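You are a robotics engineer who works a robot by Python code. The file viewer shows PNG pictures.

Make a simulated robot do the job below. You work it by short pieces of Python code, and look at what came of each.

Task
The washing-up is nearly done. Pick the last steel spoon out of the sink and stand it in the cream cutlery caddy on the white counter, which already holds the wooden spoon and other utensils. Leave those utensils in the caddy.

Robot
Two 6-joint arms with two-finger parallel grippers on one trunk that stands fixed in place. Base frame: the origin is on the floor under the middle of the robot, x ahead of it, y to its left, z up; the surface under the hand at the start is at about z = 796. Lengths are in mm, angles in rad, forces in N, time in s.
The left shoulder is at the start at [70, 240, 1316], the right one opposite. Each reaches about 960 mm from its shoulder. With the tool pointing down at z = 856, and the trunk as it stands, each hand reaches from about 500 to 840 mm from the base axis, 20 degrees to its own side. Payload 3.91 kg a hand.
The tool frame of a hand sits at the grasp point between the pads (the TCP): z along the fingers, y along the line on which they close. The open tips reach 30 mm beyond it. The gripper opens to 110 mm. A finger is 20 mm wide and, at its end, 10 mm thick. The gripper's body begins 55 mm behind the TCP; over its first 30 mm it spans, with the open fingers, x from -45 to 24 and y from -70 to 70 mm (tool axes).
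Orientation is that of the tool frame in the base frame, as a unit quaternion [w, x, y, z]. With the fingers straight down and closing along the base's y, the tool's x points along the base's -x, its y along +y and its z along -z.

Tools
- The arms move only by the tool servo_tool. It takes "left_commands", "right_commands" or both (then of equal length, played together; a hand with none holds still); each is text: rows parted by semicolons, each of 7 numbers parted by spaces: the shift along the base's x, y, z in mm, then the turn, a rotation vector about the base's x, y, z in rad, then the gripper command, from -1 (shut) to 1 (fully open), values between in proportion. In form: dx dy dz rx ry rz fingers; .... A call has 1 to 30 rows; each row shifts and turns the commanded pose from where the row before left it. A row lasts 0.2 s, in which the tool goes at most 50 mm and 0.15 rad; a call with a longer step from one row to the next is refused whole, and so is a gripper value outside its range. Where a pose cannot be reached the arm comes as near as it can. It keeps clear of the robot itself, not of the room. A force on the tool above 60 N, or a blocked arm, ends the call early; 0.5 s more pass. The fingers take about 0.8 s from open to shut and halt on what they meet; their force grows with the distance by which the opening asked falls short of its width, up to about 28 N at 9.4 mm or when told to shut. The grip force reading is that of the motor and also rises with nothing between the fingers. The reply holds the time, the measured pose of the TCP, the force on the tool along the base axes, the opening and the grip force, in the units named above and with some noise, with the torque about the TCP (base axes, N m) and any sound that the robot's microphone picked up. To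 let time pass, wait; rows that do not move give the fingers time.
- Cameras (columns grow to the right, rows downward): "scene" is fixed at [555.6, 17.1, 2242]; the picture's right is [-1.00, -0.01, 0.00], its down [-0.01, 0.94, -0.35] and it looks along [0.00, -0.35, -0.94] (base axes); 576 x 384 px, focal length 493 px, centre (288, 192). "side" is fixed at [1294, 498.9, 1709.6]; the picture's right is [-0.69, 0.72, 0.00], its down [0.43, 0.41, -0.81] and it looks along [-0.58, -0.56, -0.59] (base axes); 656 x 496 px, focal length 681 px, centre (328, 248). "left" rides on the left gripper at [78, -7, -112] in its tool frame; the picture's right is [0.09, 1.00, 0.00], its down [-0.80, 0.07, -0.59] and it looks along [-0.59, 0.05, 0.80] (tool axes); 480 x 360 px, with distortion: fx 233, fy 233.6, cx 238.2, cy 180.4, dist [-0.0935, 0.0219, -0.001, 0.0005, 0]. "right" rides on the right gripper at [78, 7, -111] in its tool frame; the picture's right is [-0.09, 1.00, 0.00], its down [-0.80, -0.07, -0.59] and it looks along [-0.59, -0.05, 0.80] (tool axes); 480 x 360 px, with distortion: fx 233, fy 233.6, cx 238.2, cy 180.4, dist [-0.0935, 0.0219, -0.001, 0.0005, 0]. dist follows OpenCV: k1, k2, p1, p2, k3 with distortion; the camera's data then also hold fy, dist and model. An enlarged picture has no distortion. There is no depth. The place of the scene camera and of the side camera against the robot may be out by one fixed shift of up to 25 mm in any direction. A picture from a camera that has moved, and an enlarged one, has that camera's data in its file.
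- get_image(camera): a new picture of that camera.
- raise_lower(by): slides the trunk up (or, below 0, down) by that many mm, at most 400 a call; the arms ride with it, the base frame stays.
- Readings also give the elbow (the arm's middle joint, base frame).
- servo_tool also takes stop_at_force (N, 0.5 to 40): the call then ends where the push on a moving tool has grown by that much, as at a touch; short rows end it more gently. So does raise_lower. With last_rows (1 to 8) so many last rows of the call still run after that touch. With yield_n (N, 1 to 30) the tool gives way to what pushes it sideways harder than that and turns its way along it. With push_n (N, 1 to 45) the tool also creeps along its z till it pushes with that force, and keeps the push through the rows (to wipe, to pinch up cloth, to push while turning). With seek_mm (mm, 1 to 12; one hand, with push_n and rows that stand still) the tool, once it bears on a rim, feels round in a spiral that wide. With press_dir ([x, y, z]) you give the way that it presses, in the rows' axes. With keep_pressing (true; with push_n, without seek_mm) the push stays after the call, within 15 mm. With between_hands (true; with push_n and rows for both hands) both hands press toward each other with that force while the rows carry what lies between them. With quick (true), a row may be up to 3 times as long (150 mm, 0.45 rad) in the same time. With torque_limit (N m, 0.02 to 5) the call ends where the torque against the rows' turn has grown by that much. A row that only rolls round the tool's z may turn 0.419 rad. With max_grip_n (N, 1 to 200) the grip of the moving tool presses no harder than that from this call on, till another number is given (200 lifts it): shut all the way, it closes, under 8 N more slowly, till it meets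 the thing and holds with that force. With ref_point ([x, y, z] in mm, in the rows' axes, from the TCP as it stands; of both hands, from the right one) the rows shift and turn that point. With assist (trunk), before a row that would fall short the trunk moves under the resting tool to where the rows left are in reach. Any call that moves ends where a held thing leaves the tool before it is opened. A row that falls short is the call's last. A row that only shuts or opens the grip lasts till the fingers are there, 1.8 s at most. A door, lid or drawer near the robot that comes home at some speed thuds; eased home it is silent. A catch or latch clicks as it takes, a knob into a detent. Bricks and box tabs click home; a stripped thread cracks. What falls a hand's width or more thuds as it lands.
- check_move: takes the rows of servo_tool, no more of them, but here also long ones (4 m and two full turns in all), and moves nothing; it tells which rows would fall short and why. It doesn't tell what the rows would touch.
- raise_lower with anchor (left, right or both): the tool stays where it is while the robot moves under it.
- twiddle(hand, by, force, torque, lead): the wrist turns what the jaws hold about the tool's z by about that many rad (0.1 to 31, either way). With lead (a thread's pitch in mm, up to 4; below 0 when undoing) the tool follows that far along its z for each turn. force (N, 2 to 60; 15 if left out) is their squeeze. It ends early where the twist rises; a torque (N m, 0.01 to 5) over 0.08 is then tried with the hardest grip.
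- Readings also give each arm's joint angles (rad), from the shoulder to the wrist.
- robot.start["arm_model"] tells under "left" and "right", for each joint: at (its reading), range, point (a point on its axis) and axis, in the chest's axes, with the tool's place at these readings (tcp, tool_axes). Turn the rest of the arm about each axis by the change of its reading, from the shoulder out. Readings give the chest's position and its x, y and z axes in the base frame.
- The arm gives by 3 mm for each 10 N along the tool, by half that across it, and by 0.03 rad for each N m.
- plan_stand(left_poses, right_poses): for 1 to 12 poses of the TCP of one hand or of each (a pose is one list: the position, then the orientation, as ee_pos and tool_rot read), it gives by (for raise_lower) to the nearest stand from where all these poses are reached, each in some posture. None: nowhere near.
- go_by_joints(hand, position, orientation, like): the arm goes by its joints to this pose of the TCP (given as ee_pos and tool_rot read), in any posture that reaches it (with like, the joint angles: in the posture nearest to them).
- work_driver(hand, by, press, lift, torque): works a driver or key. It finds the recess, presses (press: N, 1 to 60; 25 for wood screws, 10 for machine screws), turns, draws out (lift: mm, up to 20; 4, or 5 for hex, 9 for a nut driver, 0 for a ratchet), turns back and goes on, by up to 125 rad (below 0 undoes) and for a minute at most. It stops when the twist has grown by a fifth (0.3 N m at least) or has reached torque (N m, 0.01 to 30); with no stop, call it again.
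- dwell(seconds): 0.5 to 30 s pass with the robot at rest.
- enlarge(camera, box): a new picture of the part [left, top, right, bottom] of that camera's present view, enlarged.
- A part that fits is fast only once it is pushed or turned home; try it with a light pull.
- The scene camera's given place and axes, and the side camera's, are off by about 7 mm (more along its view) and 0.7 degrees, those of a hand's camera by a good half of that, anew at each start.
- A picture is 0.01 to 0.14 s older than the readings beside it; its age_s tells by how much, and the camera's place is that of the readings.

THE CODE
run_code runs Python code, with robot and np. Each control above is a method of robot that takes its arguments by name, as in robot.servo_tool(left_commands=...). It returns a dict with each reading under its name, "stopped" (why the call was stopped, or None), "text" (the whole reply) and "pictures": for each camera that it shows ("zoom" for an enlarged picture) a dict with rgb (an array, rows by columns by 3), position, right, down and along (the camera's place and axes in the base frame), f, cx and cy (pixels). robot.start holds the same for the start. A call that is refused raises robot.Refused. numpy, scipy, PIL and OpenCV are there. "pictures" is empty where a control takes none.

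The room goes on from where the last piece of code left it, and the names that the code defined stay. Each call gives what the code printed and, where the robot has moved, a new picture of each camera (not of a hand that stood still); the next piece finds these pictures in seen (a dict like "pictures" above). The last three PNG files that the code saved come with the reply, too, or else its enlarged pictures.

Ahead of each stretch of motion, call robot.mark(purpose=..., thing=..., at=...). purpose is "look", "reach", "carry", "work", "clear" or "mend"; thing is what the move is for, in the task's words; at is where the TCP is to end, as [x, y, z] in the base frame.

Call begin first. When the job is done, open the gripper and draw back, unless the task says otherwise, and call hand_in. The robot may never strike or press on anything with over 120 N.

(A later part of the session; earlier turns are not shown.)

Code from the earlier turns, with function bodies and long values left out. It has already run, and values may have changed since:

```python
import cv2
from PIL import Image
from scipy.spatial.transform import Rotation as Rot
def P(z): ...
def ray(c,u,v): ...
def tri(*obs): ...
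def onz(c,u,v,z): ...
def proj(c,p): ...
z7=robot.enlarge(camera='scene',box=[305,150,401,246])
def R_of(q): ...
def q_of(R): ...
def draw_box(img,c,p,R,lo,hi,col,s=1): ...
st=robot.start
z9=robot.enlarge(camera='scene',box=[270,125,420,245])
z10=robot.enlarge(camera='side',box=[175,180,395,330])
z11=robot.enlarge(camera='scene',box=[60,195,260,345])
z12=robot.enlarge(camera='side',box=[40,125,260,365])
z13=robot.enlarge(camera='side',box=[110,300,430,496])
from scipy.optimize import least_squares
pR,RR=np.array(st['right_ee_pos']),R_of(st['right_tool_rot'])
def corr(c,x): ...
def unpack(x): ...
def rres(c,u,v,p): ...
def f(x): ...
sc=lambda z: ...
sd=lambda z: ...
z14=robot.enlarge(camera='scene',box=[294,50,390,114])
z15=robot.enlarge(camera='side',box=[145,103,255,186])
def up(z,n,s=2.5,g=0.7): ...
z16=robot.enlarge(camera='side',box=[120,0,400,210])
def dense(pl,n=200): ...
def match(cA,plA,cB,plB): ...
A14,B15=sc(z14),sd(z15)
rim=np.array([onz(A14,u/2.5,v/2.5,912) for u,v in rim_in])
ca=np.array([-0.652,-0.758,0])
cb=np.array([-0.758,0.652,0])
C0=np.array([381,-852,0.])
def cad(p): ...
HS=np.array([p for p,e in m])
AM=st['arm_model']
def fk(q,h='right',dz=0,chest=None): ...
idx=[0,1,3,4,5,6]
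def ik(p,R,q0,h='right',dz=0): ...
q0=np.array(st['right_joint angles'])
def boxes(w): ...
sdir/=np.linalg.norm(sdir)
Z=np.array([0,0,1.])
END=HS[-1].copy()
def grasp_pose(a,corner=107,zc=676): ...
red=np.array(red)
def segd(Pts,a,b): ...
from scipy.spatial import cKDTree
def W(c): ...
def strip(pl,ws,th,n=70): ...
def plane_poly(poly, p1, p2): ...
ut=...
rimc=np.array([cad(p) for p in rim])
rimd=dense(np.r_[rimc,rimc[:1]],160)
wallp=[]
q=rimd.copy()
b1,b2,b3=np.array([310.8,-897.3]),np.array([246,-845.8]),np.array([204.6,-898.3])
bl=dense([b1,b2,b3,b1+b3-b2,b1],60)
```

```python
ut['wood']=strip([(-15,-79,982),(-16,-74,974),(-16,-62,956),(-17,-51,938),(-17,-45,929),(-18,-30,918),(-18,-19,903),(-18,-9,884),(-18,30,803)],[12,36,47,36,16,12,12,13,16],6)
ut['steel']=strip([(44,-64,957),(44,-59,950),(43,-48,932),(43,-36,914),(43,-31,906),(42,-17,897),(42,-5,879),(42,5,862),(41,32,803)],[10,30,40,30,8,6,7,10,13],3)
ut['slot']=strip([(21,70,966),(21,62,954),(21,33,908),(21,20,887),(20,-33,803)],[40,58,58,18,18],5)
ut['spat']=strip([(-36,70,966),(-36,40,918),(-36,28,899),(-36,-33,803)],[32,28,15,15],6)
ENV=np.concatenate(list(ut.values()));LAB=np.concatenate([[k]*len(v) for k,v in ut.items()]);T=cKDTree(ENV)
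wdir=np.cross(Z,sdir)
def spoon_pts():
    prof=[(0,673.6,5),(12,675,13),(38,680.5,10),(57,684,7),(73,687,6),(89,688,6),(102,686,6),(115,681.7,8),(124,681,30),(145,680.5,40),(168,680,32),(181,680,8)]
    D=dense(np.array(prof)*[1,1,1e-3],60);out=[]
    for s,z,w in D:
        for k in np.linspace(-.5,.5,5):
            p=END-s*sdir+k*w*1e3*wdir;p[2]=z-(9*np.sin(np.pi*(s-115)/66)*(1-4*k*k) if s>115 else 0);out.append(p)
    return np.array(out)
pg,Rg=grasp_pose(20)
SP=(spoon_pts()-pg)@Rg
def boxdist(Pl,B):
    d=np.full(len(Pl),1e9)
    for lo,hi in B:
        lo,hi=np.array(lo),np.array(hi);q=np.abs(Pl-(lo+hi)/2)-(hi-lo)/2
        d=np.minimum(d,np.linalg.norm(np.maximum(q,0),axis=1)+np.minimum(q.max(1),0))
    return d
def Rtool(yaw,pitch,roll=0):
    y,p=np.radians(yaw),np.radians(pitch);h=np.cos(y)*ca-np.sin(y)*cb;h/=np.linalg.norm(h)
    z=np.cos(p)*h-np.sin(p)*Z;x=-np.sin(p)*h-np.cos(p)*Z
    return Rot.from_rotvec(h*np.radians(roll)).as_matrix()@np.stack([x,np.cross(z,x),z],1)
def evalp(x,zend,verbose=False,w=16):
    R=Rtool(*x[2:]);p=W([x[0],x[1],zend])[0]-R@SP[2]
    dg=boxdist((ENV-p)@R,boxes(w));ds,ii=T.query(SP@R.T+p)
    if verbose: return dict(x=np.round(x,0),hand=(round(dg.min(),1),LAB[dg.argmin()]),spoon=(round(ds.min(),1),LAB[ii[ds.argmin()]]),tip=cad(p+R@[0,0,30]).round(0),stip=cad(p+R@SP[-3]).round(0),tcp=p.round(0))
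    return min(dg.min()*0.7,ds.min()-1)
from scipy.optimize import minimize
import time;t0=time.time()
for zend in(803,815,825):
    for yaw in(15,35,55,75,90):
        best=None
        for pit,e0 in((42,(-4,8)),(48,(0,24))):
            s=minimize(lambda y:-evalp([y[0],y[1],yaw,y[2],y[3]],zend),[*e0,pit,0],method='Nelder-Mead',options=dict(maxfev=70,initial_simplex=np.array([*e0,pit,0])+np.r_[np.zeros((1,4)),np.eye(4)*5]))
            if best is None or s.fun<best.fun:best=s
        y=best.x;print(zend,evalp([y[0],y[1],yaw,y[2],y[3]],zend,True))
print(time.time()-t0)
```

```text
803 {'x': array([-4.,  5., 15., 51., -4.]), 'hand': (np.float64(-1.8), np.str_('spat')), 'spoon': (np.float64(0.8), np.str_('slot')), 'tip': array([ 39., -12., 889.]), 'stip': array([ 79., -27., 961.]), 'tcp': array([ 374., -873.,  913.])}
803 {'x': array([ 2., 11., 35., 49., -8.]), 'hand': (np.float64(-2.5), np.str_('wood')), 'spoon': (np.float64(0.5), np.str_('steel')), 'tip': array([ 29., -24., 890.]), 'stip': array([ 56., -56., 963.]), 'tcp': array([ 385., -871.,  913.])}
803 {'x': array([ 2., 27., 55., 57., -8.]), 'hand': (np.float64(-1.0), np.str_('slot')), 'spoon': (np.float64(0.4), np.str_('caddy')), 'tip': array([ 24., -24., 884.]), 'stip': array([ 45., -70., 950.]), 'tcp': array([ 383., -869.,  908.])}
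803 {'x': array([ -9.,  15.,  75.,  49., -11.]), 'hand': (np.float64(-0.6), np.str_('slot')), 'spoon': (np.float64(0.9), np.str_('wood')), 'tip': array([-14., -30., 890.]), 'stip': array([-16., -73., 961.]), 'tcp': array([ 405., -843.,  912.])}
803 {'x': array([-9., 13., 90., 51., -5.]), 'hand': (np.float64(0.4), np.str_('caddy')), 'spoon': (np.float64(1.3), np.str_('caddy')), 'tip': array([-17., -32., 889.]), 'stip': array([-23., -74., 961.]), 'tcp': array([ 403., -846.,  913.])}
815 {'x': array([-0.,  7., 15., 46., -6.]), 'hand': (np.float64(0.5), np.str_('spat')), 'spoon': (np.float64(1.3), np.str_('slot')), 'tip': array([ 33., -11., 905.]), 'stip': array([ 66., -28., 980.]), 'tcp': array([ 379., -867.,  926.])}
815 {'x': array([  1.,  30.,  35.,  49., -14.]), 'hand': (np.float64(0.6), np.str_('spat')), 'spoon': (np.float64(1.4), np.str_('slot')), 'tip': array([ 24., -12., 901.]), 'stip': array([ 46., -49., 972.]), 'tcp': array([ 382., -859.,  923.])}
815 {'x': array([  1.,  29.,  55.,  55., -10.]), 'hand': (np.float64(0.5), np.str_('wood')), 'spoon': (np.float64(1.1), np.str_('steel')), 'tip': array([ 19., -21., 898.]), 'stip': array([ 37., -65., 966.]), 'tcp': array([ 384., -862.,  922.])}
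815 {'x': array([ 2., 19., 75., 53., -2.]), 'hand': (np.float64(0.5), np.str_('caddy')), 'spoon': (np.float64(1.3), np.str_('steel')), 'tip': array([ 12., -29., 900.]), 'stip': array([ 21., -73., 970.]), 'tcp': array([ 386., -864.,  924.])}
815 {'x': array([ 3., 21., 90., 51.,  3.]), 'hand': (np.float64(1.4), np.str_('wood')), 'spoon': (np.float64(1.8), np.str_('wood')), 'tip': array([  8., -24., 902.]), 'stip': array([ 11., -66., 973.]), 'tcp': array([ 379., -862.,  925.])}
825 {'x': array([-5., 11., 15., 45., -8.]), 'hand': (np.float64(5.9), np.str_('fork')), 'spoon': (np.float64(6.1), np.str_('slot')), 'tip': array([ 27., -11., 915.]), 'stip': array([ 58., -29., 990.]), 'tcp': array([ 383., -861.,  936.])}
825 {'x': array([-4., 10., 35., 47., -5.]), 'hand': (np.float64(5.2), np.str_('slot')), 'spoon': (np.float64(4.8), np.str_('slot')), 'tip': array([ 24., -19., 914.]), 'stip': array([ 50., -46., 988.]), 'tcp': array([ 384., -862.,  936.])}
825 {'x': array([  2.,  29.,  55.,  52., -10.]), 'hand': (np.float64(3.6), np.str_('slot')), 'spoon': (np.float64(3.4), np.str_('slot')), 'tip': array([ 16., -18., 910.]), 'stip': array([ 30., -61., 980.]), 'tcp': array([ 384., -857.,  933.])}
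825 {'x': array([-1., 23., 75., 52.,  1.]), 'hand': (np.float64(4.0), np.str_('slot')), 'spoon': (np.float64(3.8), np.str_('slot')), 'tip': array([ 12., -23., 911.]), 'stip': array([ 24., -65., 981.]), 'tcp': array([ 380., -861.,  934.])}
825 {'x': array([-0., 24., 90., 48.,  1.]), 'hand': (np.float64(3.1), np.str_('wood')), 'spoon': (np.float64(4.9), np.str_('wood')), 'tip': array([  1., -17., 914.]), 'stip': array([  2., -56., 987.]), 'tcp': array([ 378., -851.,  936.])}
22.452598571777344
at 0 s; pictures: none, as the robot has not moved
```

```python
# obstacles: tap, bowls, basin rim, wall, shelf bracket
tb=np.array([970.7,-309.7]);ts=np.array([831.9,-264.8]);tm=(tb+ts)/2;tr=np.linalg.norm(tb-ts)/2;te=(ts-tb)/2/tr
o,d=ray(sd(z12),540/2,90/2);n_=np.array([te[1],-te[0],0]);top=o+d*((np.r_[tb,0]-o)@n_)/(d@n_);print('tap top',top,tr)
tap=[np.r_[tb,z] for z in np.arange(940,top[2]-tr,8)]+[np.r_[ts,z] for z in np.arange(1120,top[2]-tr,8)]+[np.r_[tm+te*tr*np.cos(t),top[2]-tr+tr*np.sin(t)] for t in np.linspace(0,np.pi,30)]
tap=np.array(tap)
u_=np.random.RandomState(0).randn(500,3);u_/=np.linalg.norm(u_,axis=1)[:,None]
green=np.r_[np.array([380,-475,845])+u_*92,[[363,-570,925],[340,-565,925]]]
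brim=dense(np.array([[955,-155],[934,-228],[877,-292],[816,-337],[759,-354],[705,-338],[639,-282],[585,-225],[560,-132],[605,-55],[681,13],[753,40],[894,-56],[955,-155]]),150);brim=np.c_[brim,np.full(150,795)]
wn=np.array([-0.709,0.7055,0]);w0=np.array([514,-830,0]);wu=np.array([-.7055,-.709,0])
brk=np.array([np.array([438,-904,1172])+wn*t*170+Z*t*130 for t in np.linspace(0,1,20)]+[np.array([375,-750,1300])-wn*s+wu*t for s in np.arange(0,160,15) for t in np.arange(0,400,20)])
OB={'tap':(tap,13),'red':(red,0),'green':(green,0),'brim':(brim,0),'shelf':(brk,0),'caddy':(ENV[::7],0)}
def clear(q,dz,w,spoon=False):
    p,R,J,_=fk(q,dz=dz);out={}
    for k,(Pt,r) in OB.items():
        c=min(boxdist((Pt-p)@R,boxes(w)).min(),segd(Pt,J[4],J[5])-36,segd(Pt,J[5],J[6])-48,segd(Pt,J[3],J[4])-55,segd(Pt,J[1],J[3])-55)
        if spoon: c=min(c,cKDTree(SP@R.T+p).query(Pt)[0].min())
        out[k]=int(c-r)
    out['wall']=int(min((J[5]-w0)@wn-48,min((p+R@[x,y,z]-w0)@wn for x in(-24,24) for y in(-58,58) for z in(-55,-100))))
    return out
pg,Rg=grasp_pose(20,107,674)
DZ=-85
ppre=pg-Rg[:,2]*45
p1=ppre-[0,0,DZ]
q1,e=ik(p1,Rg,[.8,.1,0,.5,0,-1.4,1]);print(p1,q1,e)
for t in np.linspace(0,1,11):
    q=q0+(q1-q0)*t;p,R,J,_=fk(q);print(round(t,1),p.round(0),R[:,2].round(2),J[5].round(0),clear(q,0,110))
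print(robot.plan_stand(right_poses=[list(pg)+q_of(Rg)])['text'])
Rc=Rtool(40,47,-5);pc=np.array([384,-862,934.])
for dz in(0,-40,-85):
  for up_ in(0,140):
    q,e=ik(pc+[0,0,up_],Rc,[0,1.1,0,1.3,0.8,-.8,1],dz=dz);print(dz,up_,q,e,fk(q,dz=dz)[2][3])
def rows_to(p0,R0,p1,R1,g,n=1):
    dp=(np.array(p1)-p0)/n;rv=Rot.from_matrix(R1@R0.T).as_rotvec()/n
    return [list(dp)+list(rv)+[g]]*n
def txt(rows): return '; '.join(' '.join(f'{v:.4f}' for v in r) for r in rows)
print(robot.check_move(right_commands=txt(rows_to(pR,RR,p1,Rg,0,12)))['text'])
```

```text
tap top [ 884.291 -281.748 1268.142] 72.94081504891486
[ 726.892 -210.292  832.897] [ 0.845  0.046  0.     0.646  0.357 -1.617  1.208] 8.526472311665121e-13
0.0 [ 394. -436. 1028.] [ 0.  0. -1.] [ 394. -436. 1218.] {'tap': 408, 'red': 152, 'green': 64, 'brim': 308, 'shelf': 176, 'caddy': 266, 'wall': 305}
0.1 [ 452. -506. 1041.] [ 0.19 -0.04 -0.98] [ 416. -498. 1228.] {'tap': 388, 'red': 137, 'green': 93, 'brim': 315, 'shelf': 149, 'caddy': 215, 'wall': 230}
0.2 [ 489. -576. 1046.] [ 0.32 -0.09 -0.94] [ 429. -558. 1225.] {'tap': 388, 'red': 155, 'green': 132, 'brim': 340, 'shelf': 132, 'caddy': 173, 'wall': 171}
0.3 [ 509. -635. 1032.] [ 0.38 -0.13 -0.92] [ 437. -609. 1206.] {'tap': 415, 'red': 179, 'green': 161, 'brim': 358, 'shelf': 117, 'caddy': 135, 'wall': 131}
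0.4 [ 524. -672.  996.] [ 0.39 -0.15 -0.91] [ 450. -644. 1169.] {'tap': 438, 'red': 189, 'green': 137, 'brim': 365, 'shelf': 132, 'caddy': 102, 'wall': 98}
0.5 [ 543. -677.  944.] [ 0.37 -0.11 -0.92] [ 474. -655. 1119.] {'tap': 443, 'red': 173, 'green': 115, 'brim': 347, 'shelf': 177, 'caddy': 93, 'wall': 68}
0.6 [ 573. -645.  886.] [ 0.32 -0.04 -0.95] [ 513. -638. 1066.] {'tap': 411, 'red': 126, 'green': 87, 'brim': 296, 'shelf': 242, 'caddy': 129, 'wall': 57}
0.7 [ 614. -575.  836.] [ 0.24  0.07 -0.97] [ 568. -589. 1020.] {'tap': 346, 'red': 55, 'green': 32, 'brim': 211, 'shelf': 314, 'caddy': 191, 'wall': 64}
0.8 [ 660. -473.  807.] [ 0.15  0.19 -0.97] [ 632. -509.  991.] {'tap': 265, 'red': -5, 'green': 4, 'brim': 98, 'shelf': 375, 'caddy': 264, 'wall': 92}
0.9 [ 702. -347.  806.] [ 0.03  0.29 -0.96] [ 696. -402.  988.] {'tap': 172, 'red': -17, 'green': 59, 'brim': 11, 'shelf': 435, 'caddy': 362, 'wall': 125}
1.0 [ 727. -210.  833.] [-0.11  0.32 -0.94] [ 747. -272. 1011.] {'tap': 76, 'red': 51, 'green': 155, 'brim': 55, 'shelf': 474, 'caddy': 461, 'wall': 180}
by: -200.0
0 0 [-0.154  1.201  0.     1.291  0.472 -1.28   1.499] 2.102912705315089e-13 [  67.73  -622.007 1166.817]
0 140 [-0.3    1.571  0.     1.382  0.844 -1.364  1.583] 19.93025282499222 [  89.745 -649.703 1310.323]
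-40 0 [-0.251  1.339  0.     1.356  0.609 -1.281  1.569] 1.181970009710319e-12 [  66.627 -638.758 1180.141]
-40 140 [-0.186  1.571  0.     1.374  0.842 -1.466  1.5  ] 26.754567515190235 [  90.299 -649.703 1272.538]
-85 0 [-0.45   1.571  0.     1.392  0.833 -1.211  1.695] 5.374186628337949 [  88.643 -649.703 1222.54 ]
-85 140 [-0.054  1.571  0.     1.367  0.831 -1.57   1.407] 30.53371561661363 [  90.621 -649.703 1230.164]
right hand would fall short: row 3, 4, 5, 6, 7, 8, 9, 10, 11, 12 (row 3: joint 2 at its end (1 is at the shoulder); short by 12.0 mm and 0.035 rad; another posture of the arm reaches the last pose; with assist the robot looks for a place from which the rows are in reach)
at 0 s; pictures: scene, side
```

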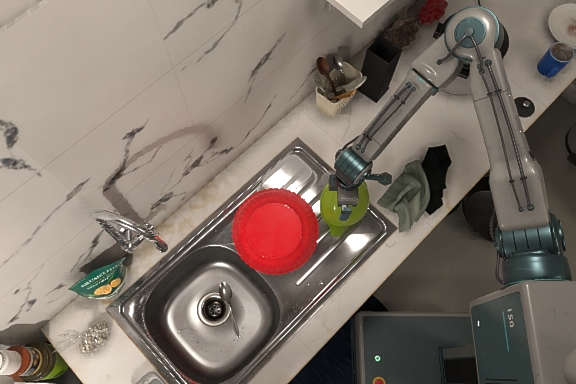

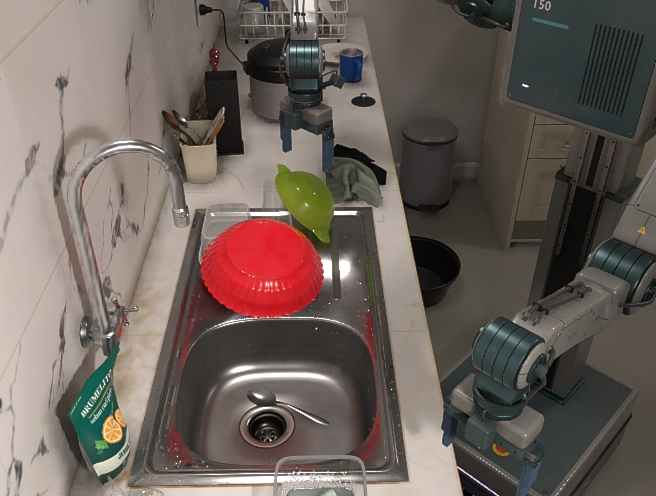

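```python
from scipy.spatial.transform import Slerp
def slerp(R0,R1,t): return Rot.from_rotvec(Rot.from_matrix(R1@R0.T).as_rotvec()*t).as_matrix()@R0
for tgt,fr in(((440,-405,1025),.2),((480,-375,1020),.35),((530,-335,1010),.5),((600,-280,1000),.75),((660,-230,990),1)):
    tgt=np.array(tgt,float);R1=slerp(RR,Rg,fr)
    q1,e=ik(tgt,R1,[.5,.6,0,1.5,0,-1.6,1])
    print(tgt,q1,round(e,1))
    path=[];cl=[]
    for t in np.linspace(0,1,21):
        q=q0+(q1-q0)*t;p,R,J,_=fk(q);path.append(p);cl.append(clear(q,0,110))
    path=np.array(path)
    print('  dev',max(segd(p[None],path[0],path[-1]) for p in path).round(),'z',path[:,2].min().round(),path[:,2].max().round(),'len',np.linalg.norm(np.diff(path,axis=0),axis=1).sum().round(),np.linalg.norm(path[0]-path[-1]).round(),{k:min(c[k] for c in cl) for k in cl[0]})
```

```text
[ 440. -405. 1025.] [ 0.163  0.861  0.     2.09   1.098 -2.007  0.728] 16.0
  dev 37.0 z 1020.0 1033.0 len 114.0 48.0 {'tap': 361, 'red': 124, 'green': 53, 'brim': 268, 'shelf': 161, 'caddy': 233, 'wall': 283}
[ 480. -375. 1020.] [ 0.237  0.727  0.     2.012  1.045 -2.007  0.87 ] 35.7
  dev 45.0 z 1009.0 1032.0 len 163.0 93.0 {'tap': 318, 'red': 105, 'green': 39, 'brim': 237, 'shelf': 159, 'caddy': 229, 'wall': 273}
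[ 530. -335. 1010.] [ 0.331  0.535  0.     1.89   0.91  -2.007  0.979] 51.6
  dev 67.0 z 988.0 1031.0 len 250.0 160.0 {'tap': 259, 'red': 65, 'green': 28, 'brim': 198, 'shelf': 157, 'caddy': 219, 'wall': 254}
[ 600. -280. 1000.] [ 0.498  0.286  0.     1.647  0.692 -2.007  1.182] 52.6
  dev 116.0 z 958.0 1032.0 len 411.0 263.0 {'tap': 169, 'red': 24, 'green': 31, 'brim': 157, 'shelf': 152, 'caddy': 199, 'wall': 215}
[ 660. -230.  990.] [ 0.669  0.124  0.     1.366  0.534 -2.007  1.431] 29.4
  dev 169.0 z 933.0 1035.0 len 576.0 347.0 {'tap': 99, 'red': 8, 'green': 36, 'brim': 125, 'shelf': 147, 'caddy': 176, 'wall': 167}
at 0 s; pictures: none, as the robot has not moved
```

```python
def lean(R,deg,d=(1,0,0)):
    ax=np.cross(-Z,np.array(d,float)/np.linalg.norm(d));return Rot.from_rotvec(ax*np.radians(deg)).as_matrix()@R
def bez(Ps,t):
    Ps=[np.array(p,float) for p in Ps]
    while len(Ps)>1: Ps=[a*(1-t)+b*t for a,b in zip(Ps[:-1],Ps[1:])]
    return Ps[0]
ease=lambda t: 0.35*t+0.65*(3*t*t-2*t**3)
def sim(poses,q,dz,w,spoon=False,pr=True):
    for p,R in poses:
        q,e=ik(p,R,q,dz=dz)
        if pr: print(p.round(0),q[idx].round(2),round(e,1),clear(q,dz,w,spoon))
    return q
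for tgt,fr,ln in(((520,-370,1040),.4,32),((560,-335,1035),.5,33),((600,-300,1030),.6,33)):
    tgt=np.array(tgt,float);R1=lean(slerp(RR,Rg,fr),ln)
    q1,e=ik(tgt,R1,[.5,.6,0,1.5,0,-1.6,1])
    print(tgt,q1,round(e,1))
    path=[];cl=[]
    for t in np.linspace(0,1,21):
        q=q0+(q1-q0)*t;p,R,J,_=fk(q);path.append(p);cl.append(clear(q,0,110))
    path=np.array(path)
    print('  dev',max(segd(p[None],path[0],path[-1]) for p in path).round(),'z',path[:,2].min().round(),path[:,2].max().round(),'len',np.linalg.norm(np.diff(path,axis=0),axis=1).sum().round(),np.linalg.norm(path[0]-path[-1]).round(),{k:min(c[k] for c in cl) for k in cl[0]},J[3].round())
tgt=np.array([560,-335,1035.]);R1=lean(slerp(RR,Rg,.5),33);q1,e=ik(tgt,R1,[.5,.6,0,1.5,0,-1.6,1])
poses=[(bez([tgt,[660,-255,1010],[725,-210,930],p1],ease(t)),slerp(R1,Rg,ease(t)**1.3)) for t in np.linspace(0,1,13)[1:]]
qq=sim(poses,q1,0,80)
```

```text
[ 520. -370. 1040.] [ 0.206  0.702  0.     2.132  0.796 -1.709  0.862] 0.0
  dev 37.0 z 1024.0 1040.0 len 176.0 143.0 {'tap': 270, 'red': 106, 'green': 64, 'brim': 247, 'shelf': 163, 'caddy': 248, 'wall': 275} [ 154. -504. 1014.]
[ 560. -335. 1035.] [ 0.316  0.486  0.     2.043  0.648 -1.803  0.869] 0.0
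  dev 57.0 z 1012.0 1035.0 len 249.0 194.0 {'tap': 224, 'red': 85, 'green': 61, 'brim': 227, 'shelf': 161, 'caddy': 240, 'wall': 262} [ 202. -431.  978.]
[ 600. -300. 1030.] [ 0.407  0.321  0.     1.933  0.525 -1.839  0.902] 0.0
  dev 80.0 z 999.0 1030.0 len 327.0 247.0 {'tap': 182, 'red': 66, 'green': 58, 'brim': 199, 'shelf': 159, 'caddy': 231, 'wall': 246} [ 243. -369.  967.]
[ 572. -325. 1032.] [ 0.35  0.42  2.01  0.59 -1.83  0.84] 0.0 {'tap': 222, 'red': 97, 'green': 62, 'brim': 218, 'shelf': 376, 'caddy': 322, 'wall': 289}
[ 591. -311. 1025.] [ 0.39  0.34  1.95  0.51 -1.86  0.82] 0.0 {'tap': 205, 'red': 92, 'green': 60, 'brim': 202, 'shelf': 397, 'caddy': 345, 'wall': 287}
[ 613. -293. 1015.] [ 0.44  0.26  1.86  0.43 -1.88  0.81] 0.0 {'tap': 180, 'red': 82, 'green': 67, 'brim': 184, 'shelf': 424, 'caddy': 373, 'wall': 284}
[ 636. -275. 1001.] [ 0.49  0.18  1.75  0.35 -1.88  0.82] 0.0 {'tap': 155, 'red': 71, 'green': 79, 'brim': 163, 'shelf': 454, 'caddy': 399, 'wall': 280}
[ 659. -258.  983.] [ 0.54  0.12  1.63  0.29 -1.87  0.86] 0.0 {'tap': 133, 'red': 67, 'green': 95, 'brim': 143, 'shelf': 480, 'caddy': 422, 'wall': 268}
[ 680. -243.  961.] [ 0.59  0.08  1.48  0.26 -1.85  0.92] 0.0 {'tap': 113, 'red': 64, 'green': 109, 'brim': 124, 'shelf': 491, 'caddy': 438, 'wall': 253}
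[ 698. -230.  937.] [ 0.64  0.05  1.33  0.26 -1.82  0.98] 0.0 {'tap': 98, 'red': 65, 'green': 120, 'brim': 106, 'shelf': 491, 'caddy': 449, 'wall': 238}
[ 711. -221.  911.] [ 0.68  0.04  1.18  0.27 -1.78  1.05] 0.0 {'tap': 77, 'red': 66, 'green': 129, 'brim': 91, 'shelf': 490, 'caddy': 455, 'wall': 222}
[ 719. -215.  886.] [ 0.73  0.04  1.02  0.29 -1.74  1.11] 0.0 {'tap': 64, 'red': 67, 'green': 136, 'brim': 80, 'shelf': 486, 'caddy': 458, 'wall': 208}
[ 724. -212.  863.] [ 0.77  0.04  0.87  0.31 -1.69  1.16] 0.0 {'tap': 63, 'red': 66, 'green': 143, 'brim': 73, 'shelf': 482, 'caddy': 459, 'wall': 195}
[ 726. -210.  845.] [ 0.81  0.04  0.74  0.34 -1.65  1.19] 0.0 {'tap': 69, 'red': 63, 'green': 149, 'brim': 69, 'shelf': 477, 'caddy': 460, 'wall': 186}
[ 727. -210.  833.] [ 0.85  0.05  0.65  0.36 -1.62  1.21] 0.0 {'tap': 76, 'red': 60, 'green': 155, 'brim': 67, 'shelf': 474, 'caddy': 461, 'wall': 180}
at 0 s; pictures: none, as the robot has not moved
```

```python
def show(r):
    for k in ('stopped','clock','right_ee_pos','right_tool_rot','right_wrist_force','right_ft_torque','right_opening','right_grip_force','right_joint angles','right_elbow','chest position','left_ee_pos'): print(k,r.get(k))
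def pose(r): return np.array(r['right_ee_pos']),R_of(r['right_tool_rot'])
def rows_of(p,R,poses,g):
    rows=[];gs=np.broadcast_to(g,len(poses))
    for (p2,R2),gg in zip(poses,gs):
        rows.append(list(p2-p)+list(Rot.from_matrix(R2@R.T).as_rotvec())+[gg]);p,R=p2,R2
    a=np.array(rows);print('max step',np.linalg.norm(a[:,:3],axis=1).max().round(1),np.linalg.norm(a[:,3:6],axis=1).max().round(3))
    return rows
G=lambda w:2*w/110-1
robot.mark(purpose='reach',thing='steel spoon in the sink',at=[float(v) for v in pg])
r=robot.go_by_joints(hand='right',position=[float(v) for v in tgt],orientation=[float(v) for v in q_of(R1)],like=[float(v) for v in q1])
show(r)
p,R=pose(r)
if r['stopped'] is None and np.linalg.norm(p-tgt)<8 and abs(r['right_joint angles'][1]-q1[1])<0.15 and abs(r['chest position'][2]-1315.6)<25:
    rows=rows_of(p,R,poses,np.linspace(0.9,G(36),12))
    c=robot.check_move(right_commands=txt(rows));print(c['text'])
    if 'short' not in c['text']:
        r=robot.servo_tool(right_commands=txt(rows));show(r)
```

```text
Traceback (most recent call last):
  File "code17", line 13, in <module>
    r=robot.go_by_joints(hand='right',position=[float(v) for v in tgt],orientation=[float(v) for v in q_of(R1)],like=[float(v) for v in q1])
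Refused: it found no way there; nothing moved
at 0 s; pictures: scene, side
```

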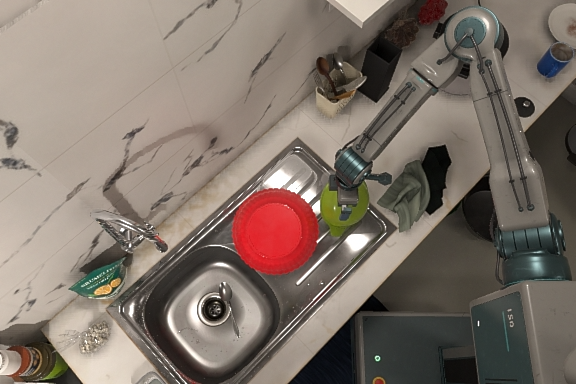

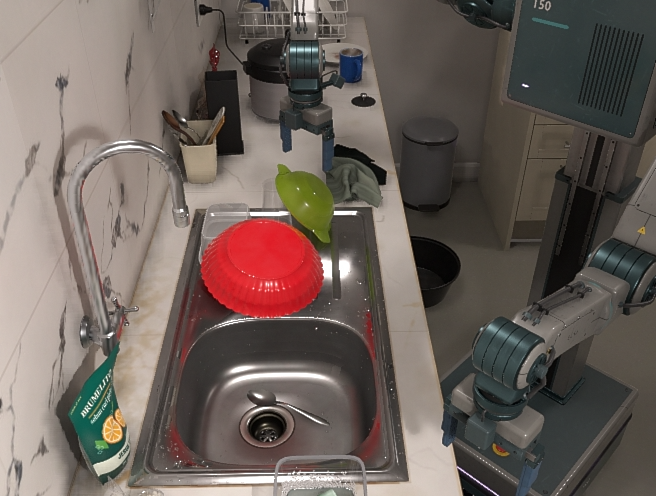

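```python
off=pR-fk(q0)[0]
ps=[(fk(q0+(q1-q0)*t)[0]+off,fk(q0+(q1-q0)*t)[1]) for t in np.linspace(0,1,16)[1:]]
print(robot.check_move(right_commands=txt(rows_of(pR,RR,ps+poses,1)))['text'])
print(robot.check_move(right_commands=txt(rows_of(pR,RR,ps,1)))['text'])
print(robot.plan_stand(right_poses=[list(tgt)+q_of(R1)])['text'])
for p_,R_ in poses[::2]:
    print(p_.round(),robot.plan_stand(right_poses=[list(p_)+q_of(R_)])['text'],robot.check_move(right_commands=txt(rows_to(pR,RR,p_,R_,1,1)))['text'])
```

```text
max step 34.2 0.115
right hand would fall short: row 15, 16, 17, 18, 19, 20, 21, 22, 23, 24, 25, 26, 27 (row 15: joint 2, 6 at its end (1 is at the shoulder); short by 26.0 mm and 0.035 rad; another posture of the arm reaches the last pose; with assist the robot looks for a place from which the rows are in reach)
max step 31.4 0.062
right hand would fall short: row 15 (row 15: joint 2, 6 at its end (1 is at the shoulder); short by 26.0 mm and 0.035 rad; another posture of the arm reaches the last pose; with assist the robot looks for a place from which the rows are in reach)
by: 0.0
[ 572. -325. 1032.] by: 0.0 right hand would fall short: row 1 (row 1: joint 2 at its end (1 is at the shoulder); short by 60.0 mm and 0.209 rad; another posture of the arm reaches the last pose; with assist the robot looks for a place from which the rows are in reach)
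[ 613. -293. 1015.] by: 0.0 right hand would fall short: row 1 (row 1: joint 2 at its end (1 is at the shoulder); short by 128.0 mm and 0.367 rad; another posture of the arm reaches the last pose; with assist the robot looks for a place from which the rows are in reach)
[ 659. -258.  983.] by: 0.0 right hand would fall short: row 1 (row 1: joint 2 at its end (1 is at the shoulder); short by 204.0 mm and 0.541 rad; another posture of the arm reaches the last pose; with assist the robot looks for a place from which the rows are in reach)
[ 698. -230.  937.] by: 0.0 right hand would fall short: row 1 (row 1: joint 2 at its end (1 is at the shoulder); short by 269.0 mm and 0.698 rad; another posture of the arm reaches the last pose; with assist the robot looks for a place from which the rows are in reach)
[ 719. -215.  886.] by: -100.0 right hand would fall short: row 1 (row 1: joint 2 at its end (1 is at the shoulder); short by 314.0 mm and 0.838 rad; another posture of the arm reaches the last pose; with assist the robot looks for a place from which the rows are in reach)
[ 726. -210.  845.] by: -100.0 right hand would fall short: row 1 (row 1: joint 2 at its end (1 is at the shoulder); short by 340.0 mm and 0.977 rad; another posture of the arm reaches the last pose; with assist the robot looks for a place from which the rows are in reach)
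at 0 s; pictures: scene, side
```

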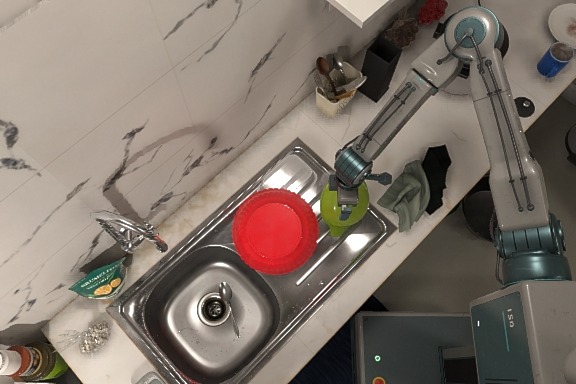

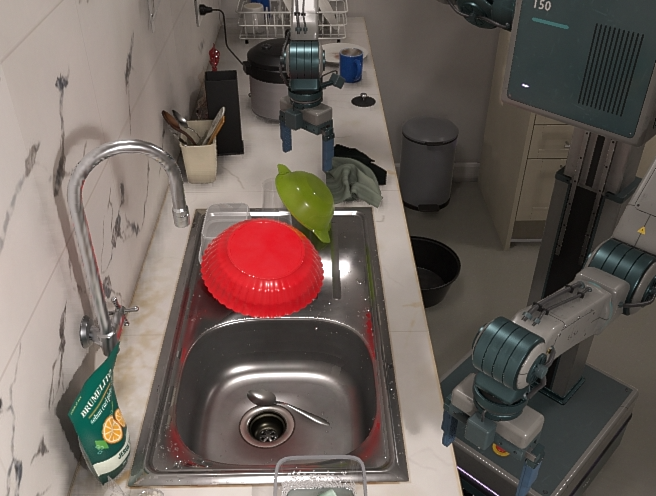

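```python
robot.mark(purpose='reach',thing='steel spoon in the sink',at=[float(v) for v in pg])
r=None
for tgt,fr,ln in(((520,-370,1040),.4,32),((510,-400,1030),.35,28),((490,-425,1025),.3,24),((460,-440,1025),.25,18)):
    tgt=np.array(tgt,float);R1=lean(slerp(RR,Rg,fr),ln)
    q1,e=ik(tgt,R1,[.2,.7,0,2,.8,-1.6,1])
    cl=[clear(q0+(q1-q0)*t,0,110) for t in np.linspace(0,1,11)];m=min(min(c.values()) for c in cl)
    print(tgt,q1,round(e,1),m,fk(q1)[2][3])
    if e>1 or m<45 or q1[1]>1.4: continue
    try:
        r=robot.go_by_joints(hand='right',position=[float(v) for v in tgt],orientation=[float(v) for v in q_of(R1)],like=[float(v) for v in q1]);show(r);break
    except robot.Refused as ex: print('refused',ex)
```

```text
[ 520. -370. 1040.] [ 0.206  0.702  0.     2.132  0.796 -1.709  0.862] 0.0 64 [ 154.287 -504.357 1013.869]
stopped None
clock 4.6
right_ee_pos [519.8, -370.7, 1041.0]
right_tool_rot [0.208, 0.223, 0.946, 0.11]
right_wrist_force [0.0, -0.9, 0.4]
right_ft_torque [0.03, 0.03, 0.0]
right_opening 110.3
right_grip_force 0.2
right_joint angles [0.204, 0.707, 0.0, 2.143, 0.799, -1.712, 0.873]
right_elbow [155.6, -504.4, 1014.3]
chest position [4.6, -0.9, 1315.6]
left_ee_pos [725.4, 239.6, 929.6]
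at 5 s; pictures: scene, right, side
```

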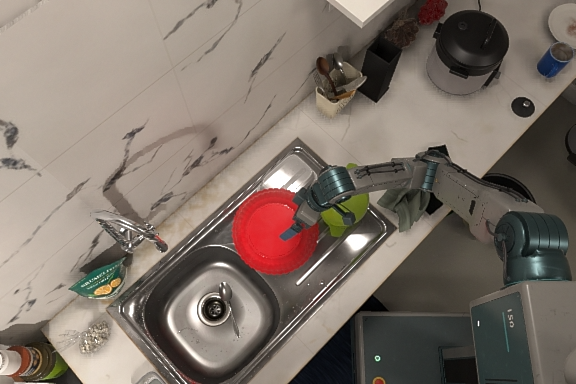

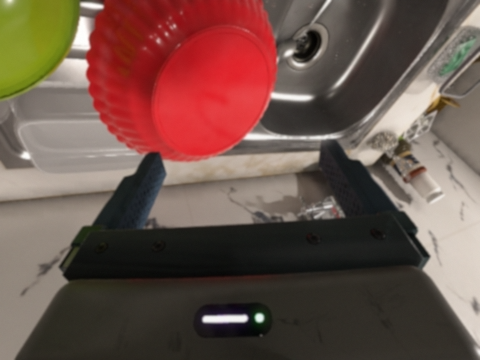

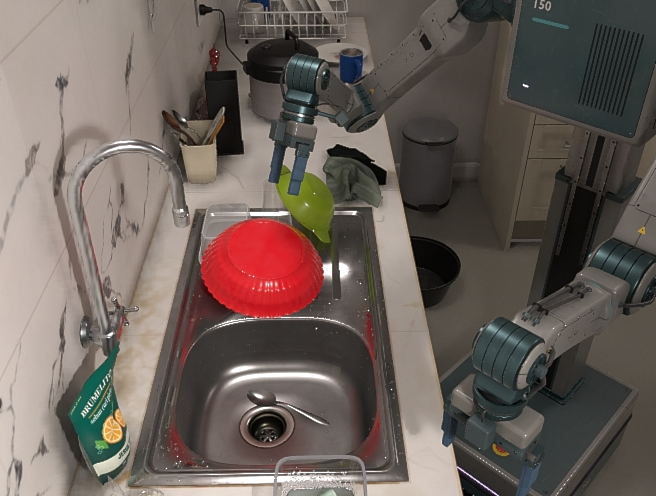

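```python
rA=r;SA=dict(seen)
p,R=pose(r);q=np.array(r['right_joint angles'])
poses=[(bez([p,[640,-270,1035],[725,-210,940],p1],ease(t)),slerp(R,Rg,ease(t)**1.5)) for t in np.linspace(0,1,16)[1:]]
qq=sim(poses,q,0,80)
rows=rows_of(p,R,poses,np.linspace(0.9,G(36),15))
c=robot.check_move(right_commands=txt(rows));print(c['text'])
ok=True
for p_,R_ in poses:
    q,e=ik(p_,R_,q);ok&=(e<1 and min(clear(q,0,80).values())>40)
if ok and 'fall short' not in c['text']:
    r=robot.servo_tool(right_commands=txt(rows));show(r)
```

```text
[ 531. -361. 1040.] [ 0.25  0.63  2.11  0.75 -1.76  0.83] 0.0 {'tap': 267, 'red': 109, 'green': 95, 'brim': 243, 'shelf': 332, 'caddy': 278, 'wall': 289}
[ 547. -348. 1038.] [ 0.3   0.53  2.07  0.67 -1.82  0.79] 0.0 {'tap': 250, 'red': 107, 'green': 77, 'brim': 234, 'shelf': 353, 'caddy': 295, 'wall': 287}
[ 567. -331. 1034.] [ 0.35  0.43  2.01  0.57 -1.87  0.76] 0.0 {'tap': 230, 'red': 102, 'green': 62, 'brim': 224, 'shelf': 375, 'caddy': 320, 'wall': 285}
[ 590. -313. 1026.] [ 0.41  0.33  1.94  0.47 -1.91  0.73] 0.0 {'tap': 206, 'red': 95, 'green': 60, 'brim': 207, 'shelf': 400, 'caddy': 349, 'wall': 283}
[ 613. -295. 1016.] [ 0.46  0.24  1.85  0.38 -1.92  0.72] 0.0 {'tap': 180, 'red': 85, 'green': 69, 'brim': 187, 'shelf': 428, 'caddy': 378, 'wall': 280}
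[ 636. -277. 1002.] [ 0.5   0.17  1.75  0.31 -1.92  0.74] 0.0 {'tap': 156, 'red': 72, 'green': 83, 'brim': 166, 'shelf': 458, 'caddy': 404, 'wall': 278}
[ 658. -260.  985.] [ 0.55  0.11  1.63  0.26 -1.9   0.78] 0.0 {'tap': 136, 'red': 67, 'green': 98, 'brim': 146, 'shelf': 482, 'caddy': 425, 'wall': 269}
[ 677. -246.  965.] [ 0.59  0.08  1.5   0.23 -1.87  0.84] 0.0 {'tap': 116, 'red': 64, 'green': 110, 'brim': 127, 'shelf': 492, 'caddy': 440, 'wall': 256}
[ 693. -234.  943.] [ 0.63  0.05  1.37  0.22 -1.84  0.91] 0.0 {'tap': 100, 'red': 63, 'green': 120, 'brim': 110, 'shelf': 493, 'caddy': 450, 'wall': 243}
[ 706. -224.  920.] [ 0.67  0.04  1.23  0.23 -1.8   0.98] 0.0 {'tap': 83, 'red': 65, 'green': 129, 'brim': 95, 'shelf': 491, 'caddy': 456, 'wall': 229}
[ 715. -218.  897.] [ 0.71  0.03  1.09  0.26 -1.76  1.05] 0.0 {'tap': 68, 'red': 66, 'green': 135, 'brim': 84, 'shelf': 489, 'caddy': 459, 'wall': 216}
[ 722. -214.  876.] [ 0.75  0.03  0.96  0.28 -1.72  1.11] 0.0 {'tap': 62, 'red': 66, 'green': 140, 'brim': 76, 'shelf': 485, 'caddy': 460, 'wall': 204}
[ 725. -211.  858.] [ 0.79  0.04  0.84  0.31 -1.68  1.16] 0.0 {'tap': 64, 'red': 64, 'green': 145, 'brim': 71, 'shelf': 481, 'caddy': 461, 'wall': 193}
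[ 726. -210.  843.] [ 0.82  0.04  0.73  0.34 -1.65  1.19] 0.0 {'tap': 70, 'red': 63, 'green': 150, 'brim': 69, 'shelf': 477, 'caddy': 461, 'wall': 185}
[ 727. -210.  833.] [ 0.85  0.05  0.65  0.36 -1.62  1.21] 0.0 {'tap': 76, 'red': 60, 'green': 155, 'brim': 67, 'shelf': 474, 'caddy': 461, 'wall': 180}
max step 32.5 0.108
every row is in reach
stopped None
clock 8.9
right_ee_pos [726.3, -210.9, 831.5]
right_tool_rot [-0.14, 0.575, 0.8, 0.1]
right_wrist_force [0.9, -1.3, 0.1]
right_ft_torque [0.0, 0.03, -0.02]
right_opening 35.8
right_grip_force 0.0
right_joint angles [0.833, 0.045, 0.0, 0.677, 0.353, -1.632, 1.211]
right_elbow [385.8, -258.0, 1054.2]
chest position [5.7, 0.5, 1314.8]
left_ee_pos [723.6, 239.5, 930.7]
at 9 s; pictures: scene, right, side
```

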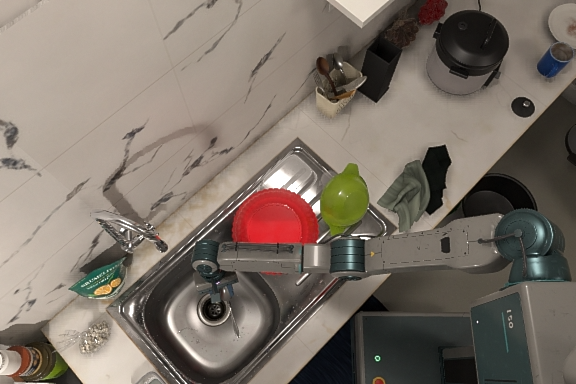

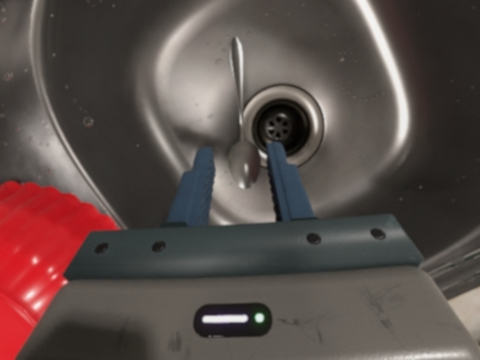

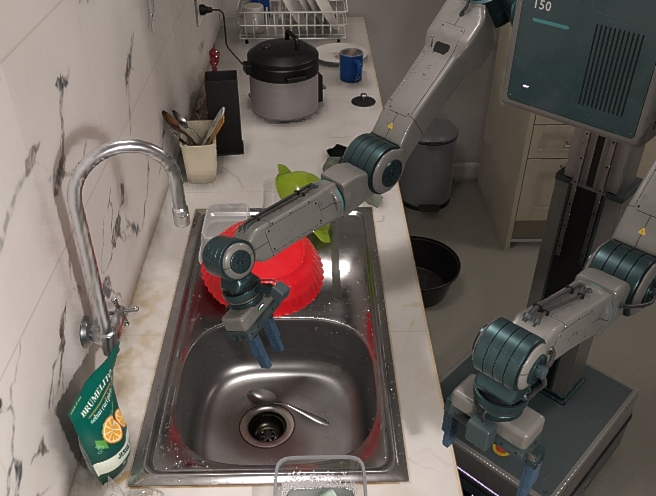

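```python
rB=r;SB=dict(seen)
zB=robot.enlarge(camera='right',box=[140,20,380,200])
r=robot.raise_lower(by=-80,anchor='left');show(r)
rC=r
zC=robot.enlarge(camera='right',box=[80,0,400,240])
zCs=robot.enlarge(camera='side',box=[225,350,345,440])
zCt=robot.enlarge(camera='scene',box=[172,275,272,342])
p,R=pose(r)
hc=lambda z:corr(z,np.zeros(6))
for nm,z,cf in (('a',zCs,sd),('b',zCt,sc),('c',zC,hc)):
    img=up(z,None,2,0.8)
    B=boxes(r['right_opening'])
    for lo,hi in (B[0],B[3]): draw_box(img,cf(z),p,R,lo,hi,(255,255,0),2)
    for h in HS: cv2.circle(img,tuple(int(x) for x in proj(cf(z),h)*2),2,(255,0,0),-1)
    Image.fromarray(img).save(f'ov_{nm}.png')
```

```text
stopped None
clock 10.6
right_ee_pos [727.5, -211.1, 767.8]
right_tool_rot [-0.14, 0.575, 0.8, 0.1]
right_wrist_force [-0.4, 0.3, 0.5]
right_ft_torque [0.0, 0.01, -0.02]
right_opening 35.8
right_grip_force 0.0
right_joint angles [0.833, 0.045, 0.0, 0.679, 0.354, -1.632, 1.211]
right_elbow [388.6, -259.8, 992.2]
chest position [5.2, -0.9, 1250.5]
left_ee_pos [724.1, 239.7, 930.6]
at 11 s; pictures: scene, right, side, ov_a.png, ov_b.png, ov_c.png
```

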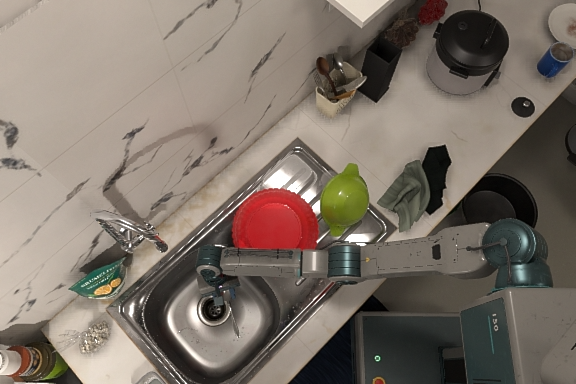

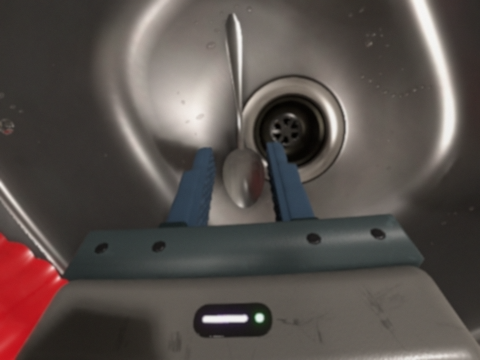

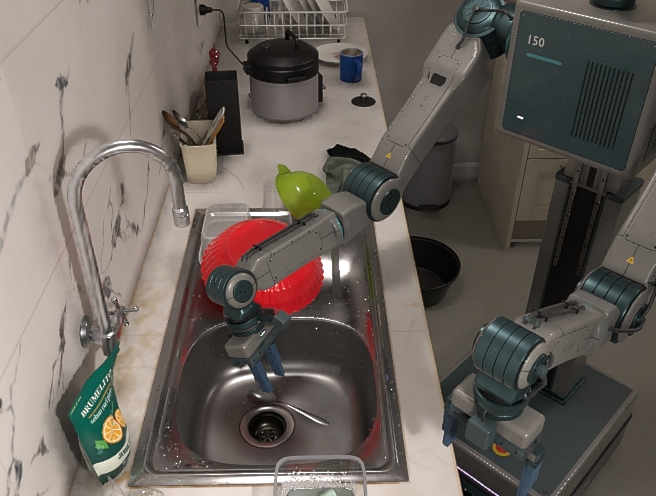

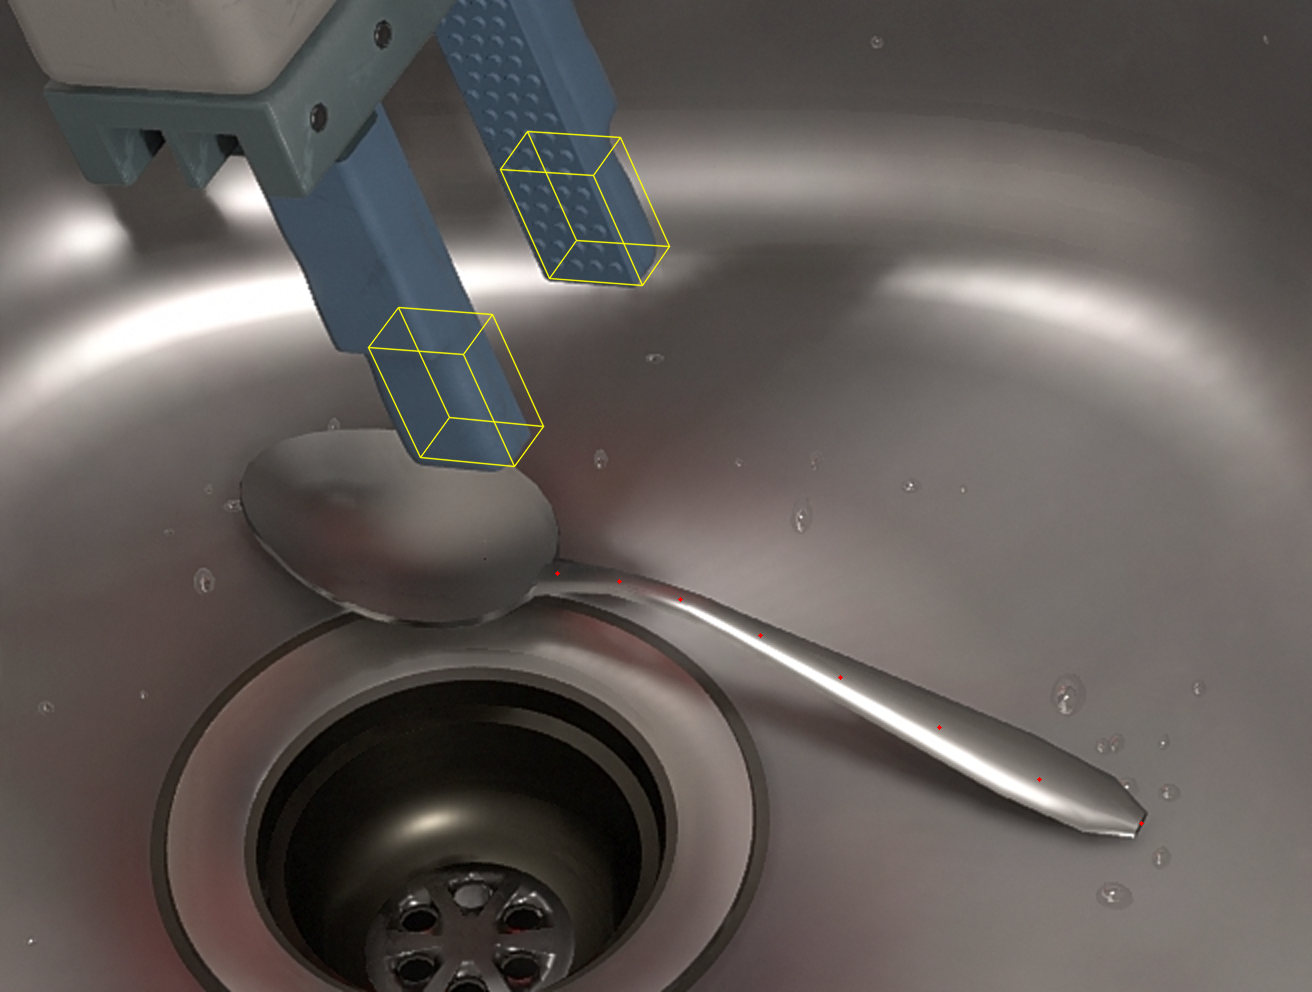

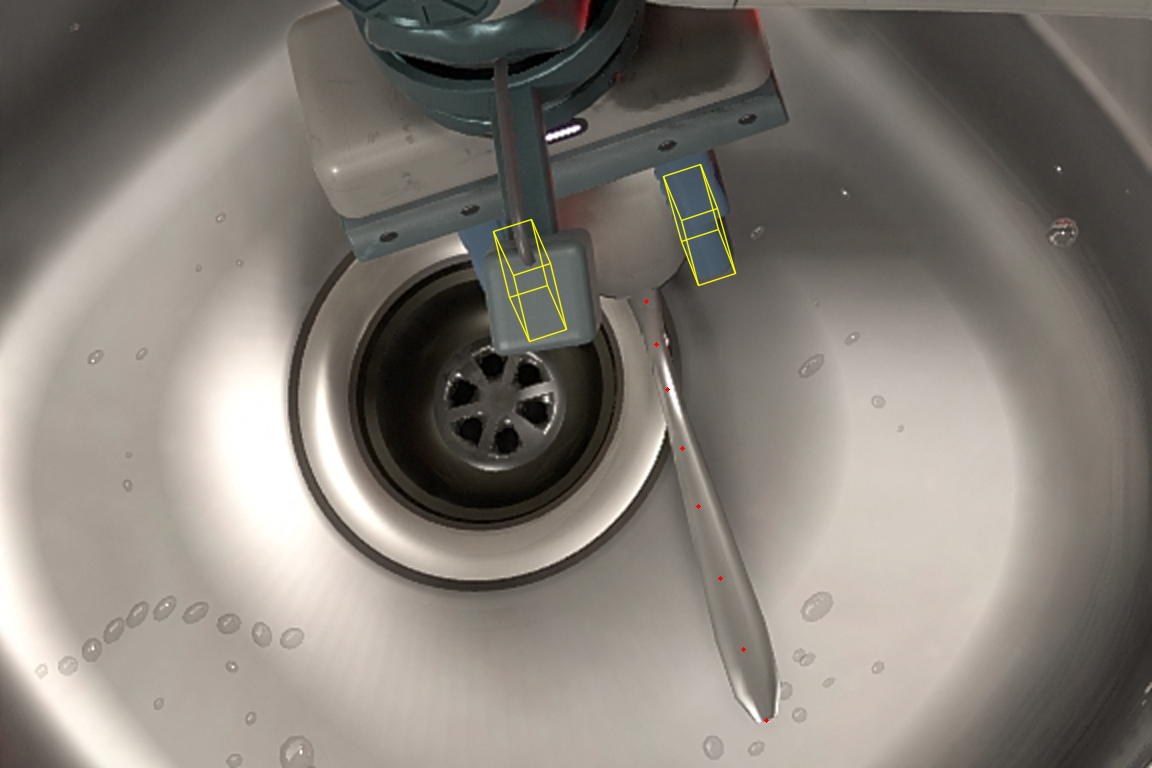

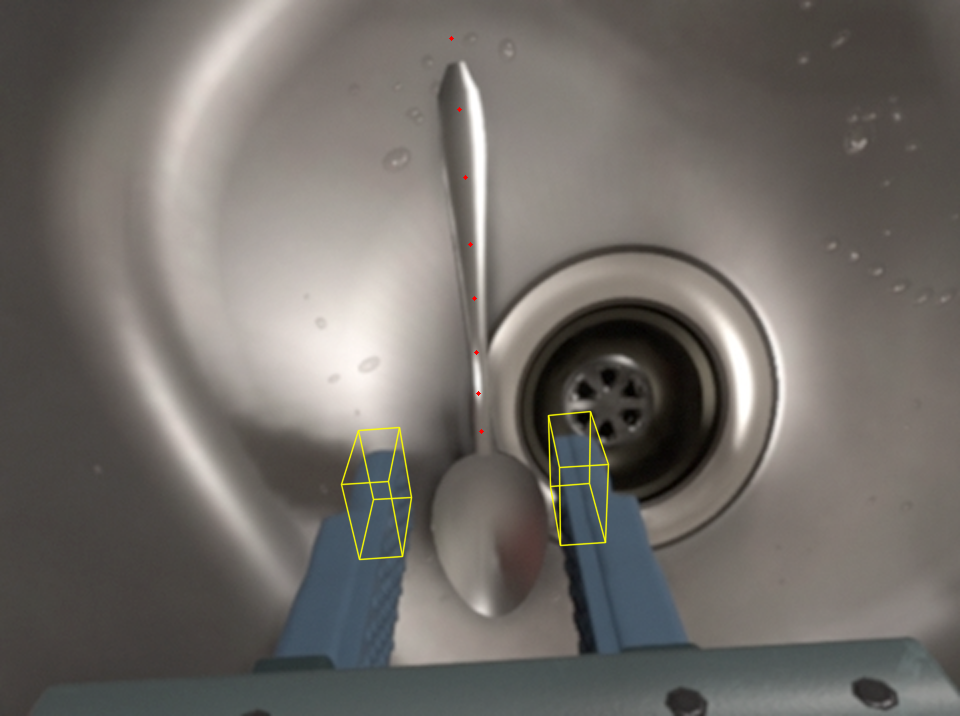

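```python
pg,Rg=grasp_pose(20,106,673.5)
p,R=pose(r);dz=r['chest position'][2]-1315.6
poses=[(bez([p,pg-Rg[:,2]*25,pg],ease(t)),slerp(R,Rg,ease(t))) for t in np.linspace(0,1,9)[1:]]
sim(poses,np.array(r['right_joint angles']),dz,26)
rows=rows_of(p,R,poses,G(26))
c=robot.check_move(right_commands=txt(rows));print(c['text'],pg)
if 'fall short' not in c['text']:
    robot.mark(purpose='reach',thing='steel spoon in the sink',at=[float(v) for v in pg])
    r=robot.servo_tool(right_commands=txt(rows),stop_at_force=6);show(r)
    zD=robot.enlarge(camera='right',box=[80,0,400,240])
    zDs=robot.enlarge(camera='side',box=[225,350,345,440])
    zDr=robot.enlarge(camera='side',box=[180,190,400,380])
```

```text
[ 727. -210.  762.] [ 0.85  0.04  0.62  0.35 -1.6   1.2 ] 0.0 {'tap': 136, 'red': 34, 'green': 115, 'brim': 42, 'shelf': 495, 'caddy': 454, 'wall': 180}
[ 726. -208.  754.] [ 0.85  0.04  0.59  0.35 -1.57  1.19] 0.0 {'tap': 145, 'red': 33, 'green': 116, 'brim': 41, 'shelf': 495, 'caddy': 455, 'wall': 182}
[ 725. -206.  743.] [ 0.86  0.04  0.55  0.35 -1.54  1.18] 0.0 {'tap': 154, 'red': 32, 'green': 118, 'brim': 41, 'shelf': 495, 'caddy': 457, 'wall': 184}
[ 725. -203.  733.] [ 0.87  0.03  0.5   0.35 -1.5   1.17] 0.0 {'tap': 165, 'red': 32, 'green': 120, 'brim': 40, 'shelf': 495, 'caddy': 459, 'wall': 187}
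[ 724. -200.  723.] [ 0.88  0.03  0.45  0.35 -1.46  1.16] 0.0 {'tap': 173, 'red': 31, 'green': 123, 'brim': 40, 'shelf': 495, 'caddy': 461, 'wall': 189}
[ 723. -198.  715.] [ 0.89  0.03  0.41  0.35 -1.43  1.16] 0.0 {'tap': 176, 'red': 31, 'green': 126, 'brim': 39, 'shelf': 494, 'caddy': 463, 'wall': 191}
[ 722. -196.  709.] [ 0.9   0.02  0.37  0.35 -1.4   1.15] 0.0 {'tap': 178, 'red': 32, 'green': 129, 'brim': 40, 'shelf': 494, 'caddy': 465, 'wall': 193}
[ 722. -195.  705.] [ 0.91  0.02  0.34  0.35 -1.38  1.14] 0.0 {'tap': 180, 'red': 33, 'green': 131, 'brim': 40, 'shelf': 493, 'caddy': 466, 'wall': 194}
max step 11.0 0.001
every row is in reach [ 721.712 -194.741  705.111]
stopped None
clock 13.8
right_ee_pos [722.8, -193.9, 704.3]
right_tool_rot [-0.139, 0.575, 0.8, 0.099]
right_wrist_force [1.2, -2.3, 3.3]
right_ft_torque [-0.09, 0.02, 0.01]
right_opening 25.9
right_grip_force 0.1
right_joint angles [0.894, 0.019, 0.0, 0.38, 0.34, -1.403, 1.152]
right_elbow [402.2, -245.9, 1011.2]
chest position [4.7, -1.0, 1250.6]
left_ee_pos [723.8, 239.5, 930.3]
at 14 s; pictures: scene, right, side, 052_zoom.png, 053_zoom.png, 054_zoom.png
```

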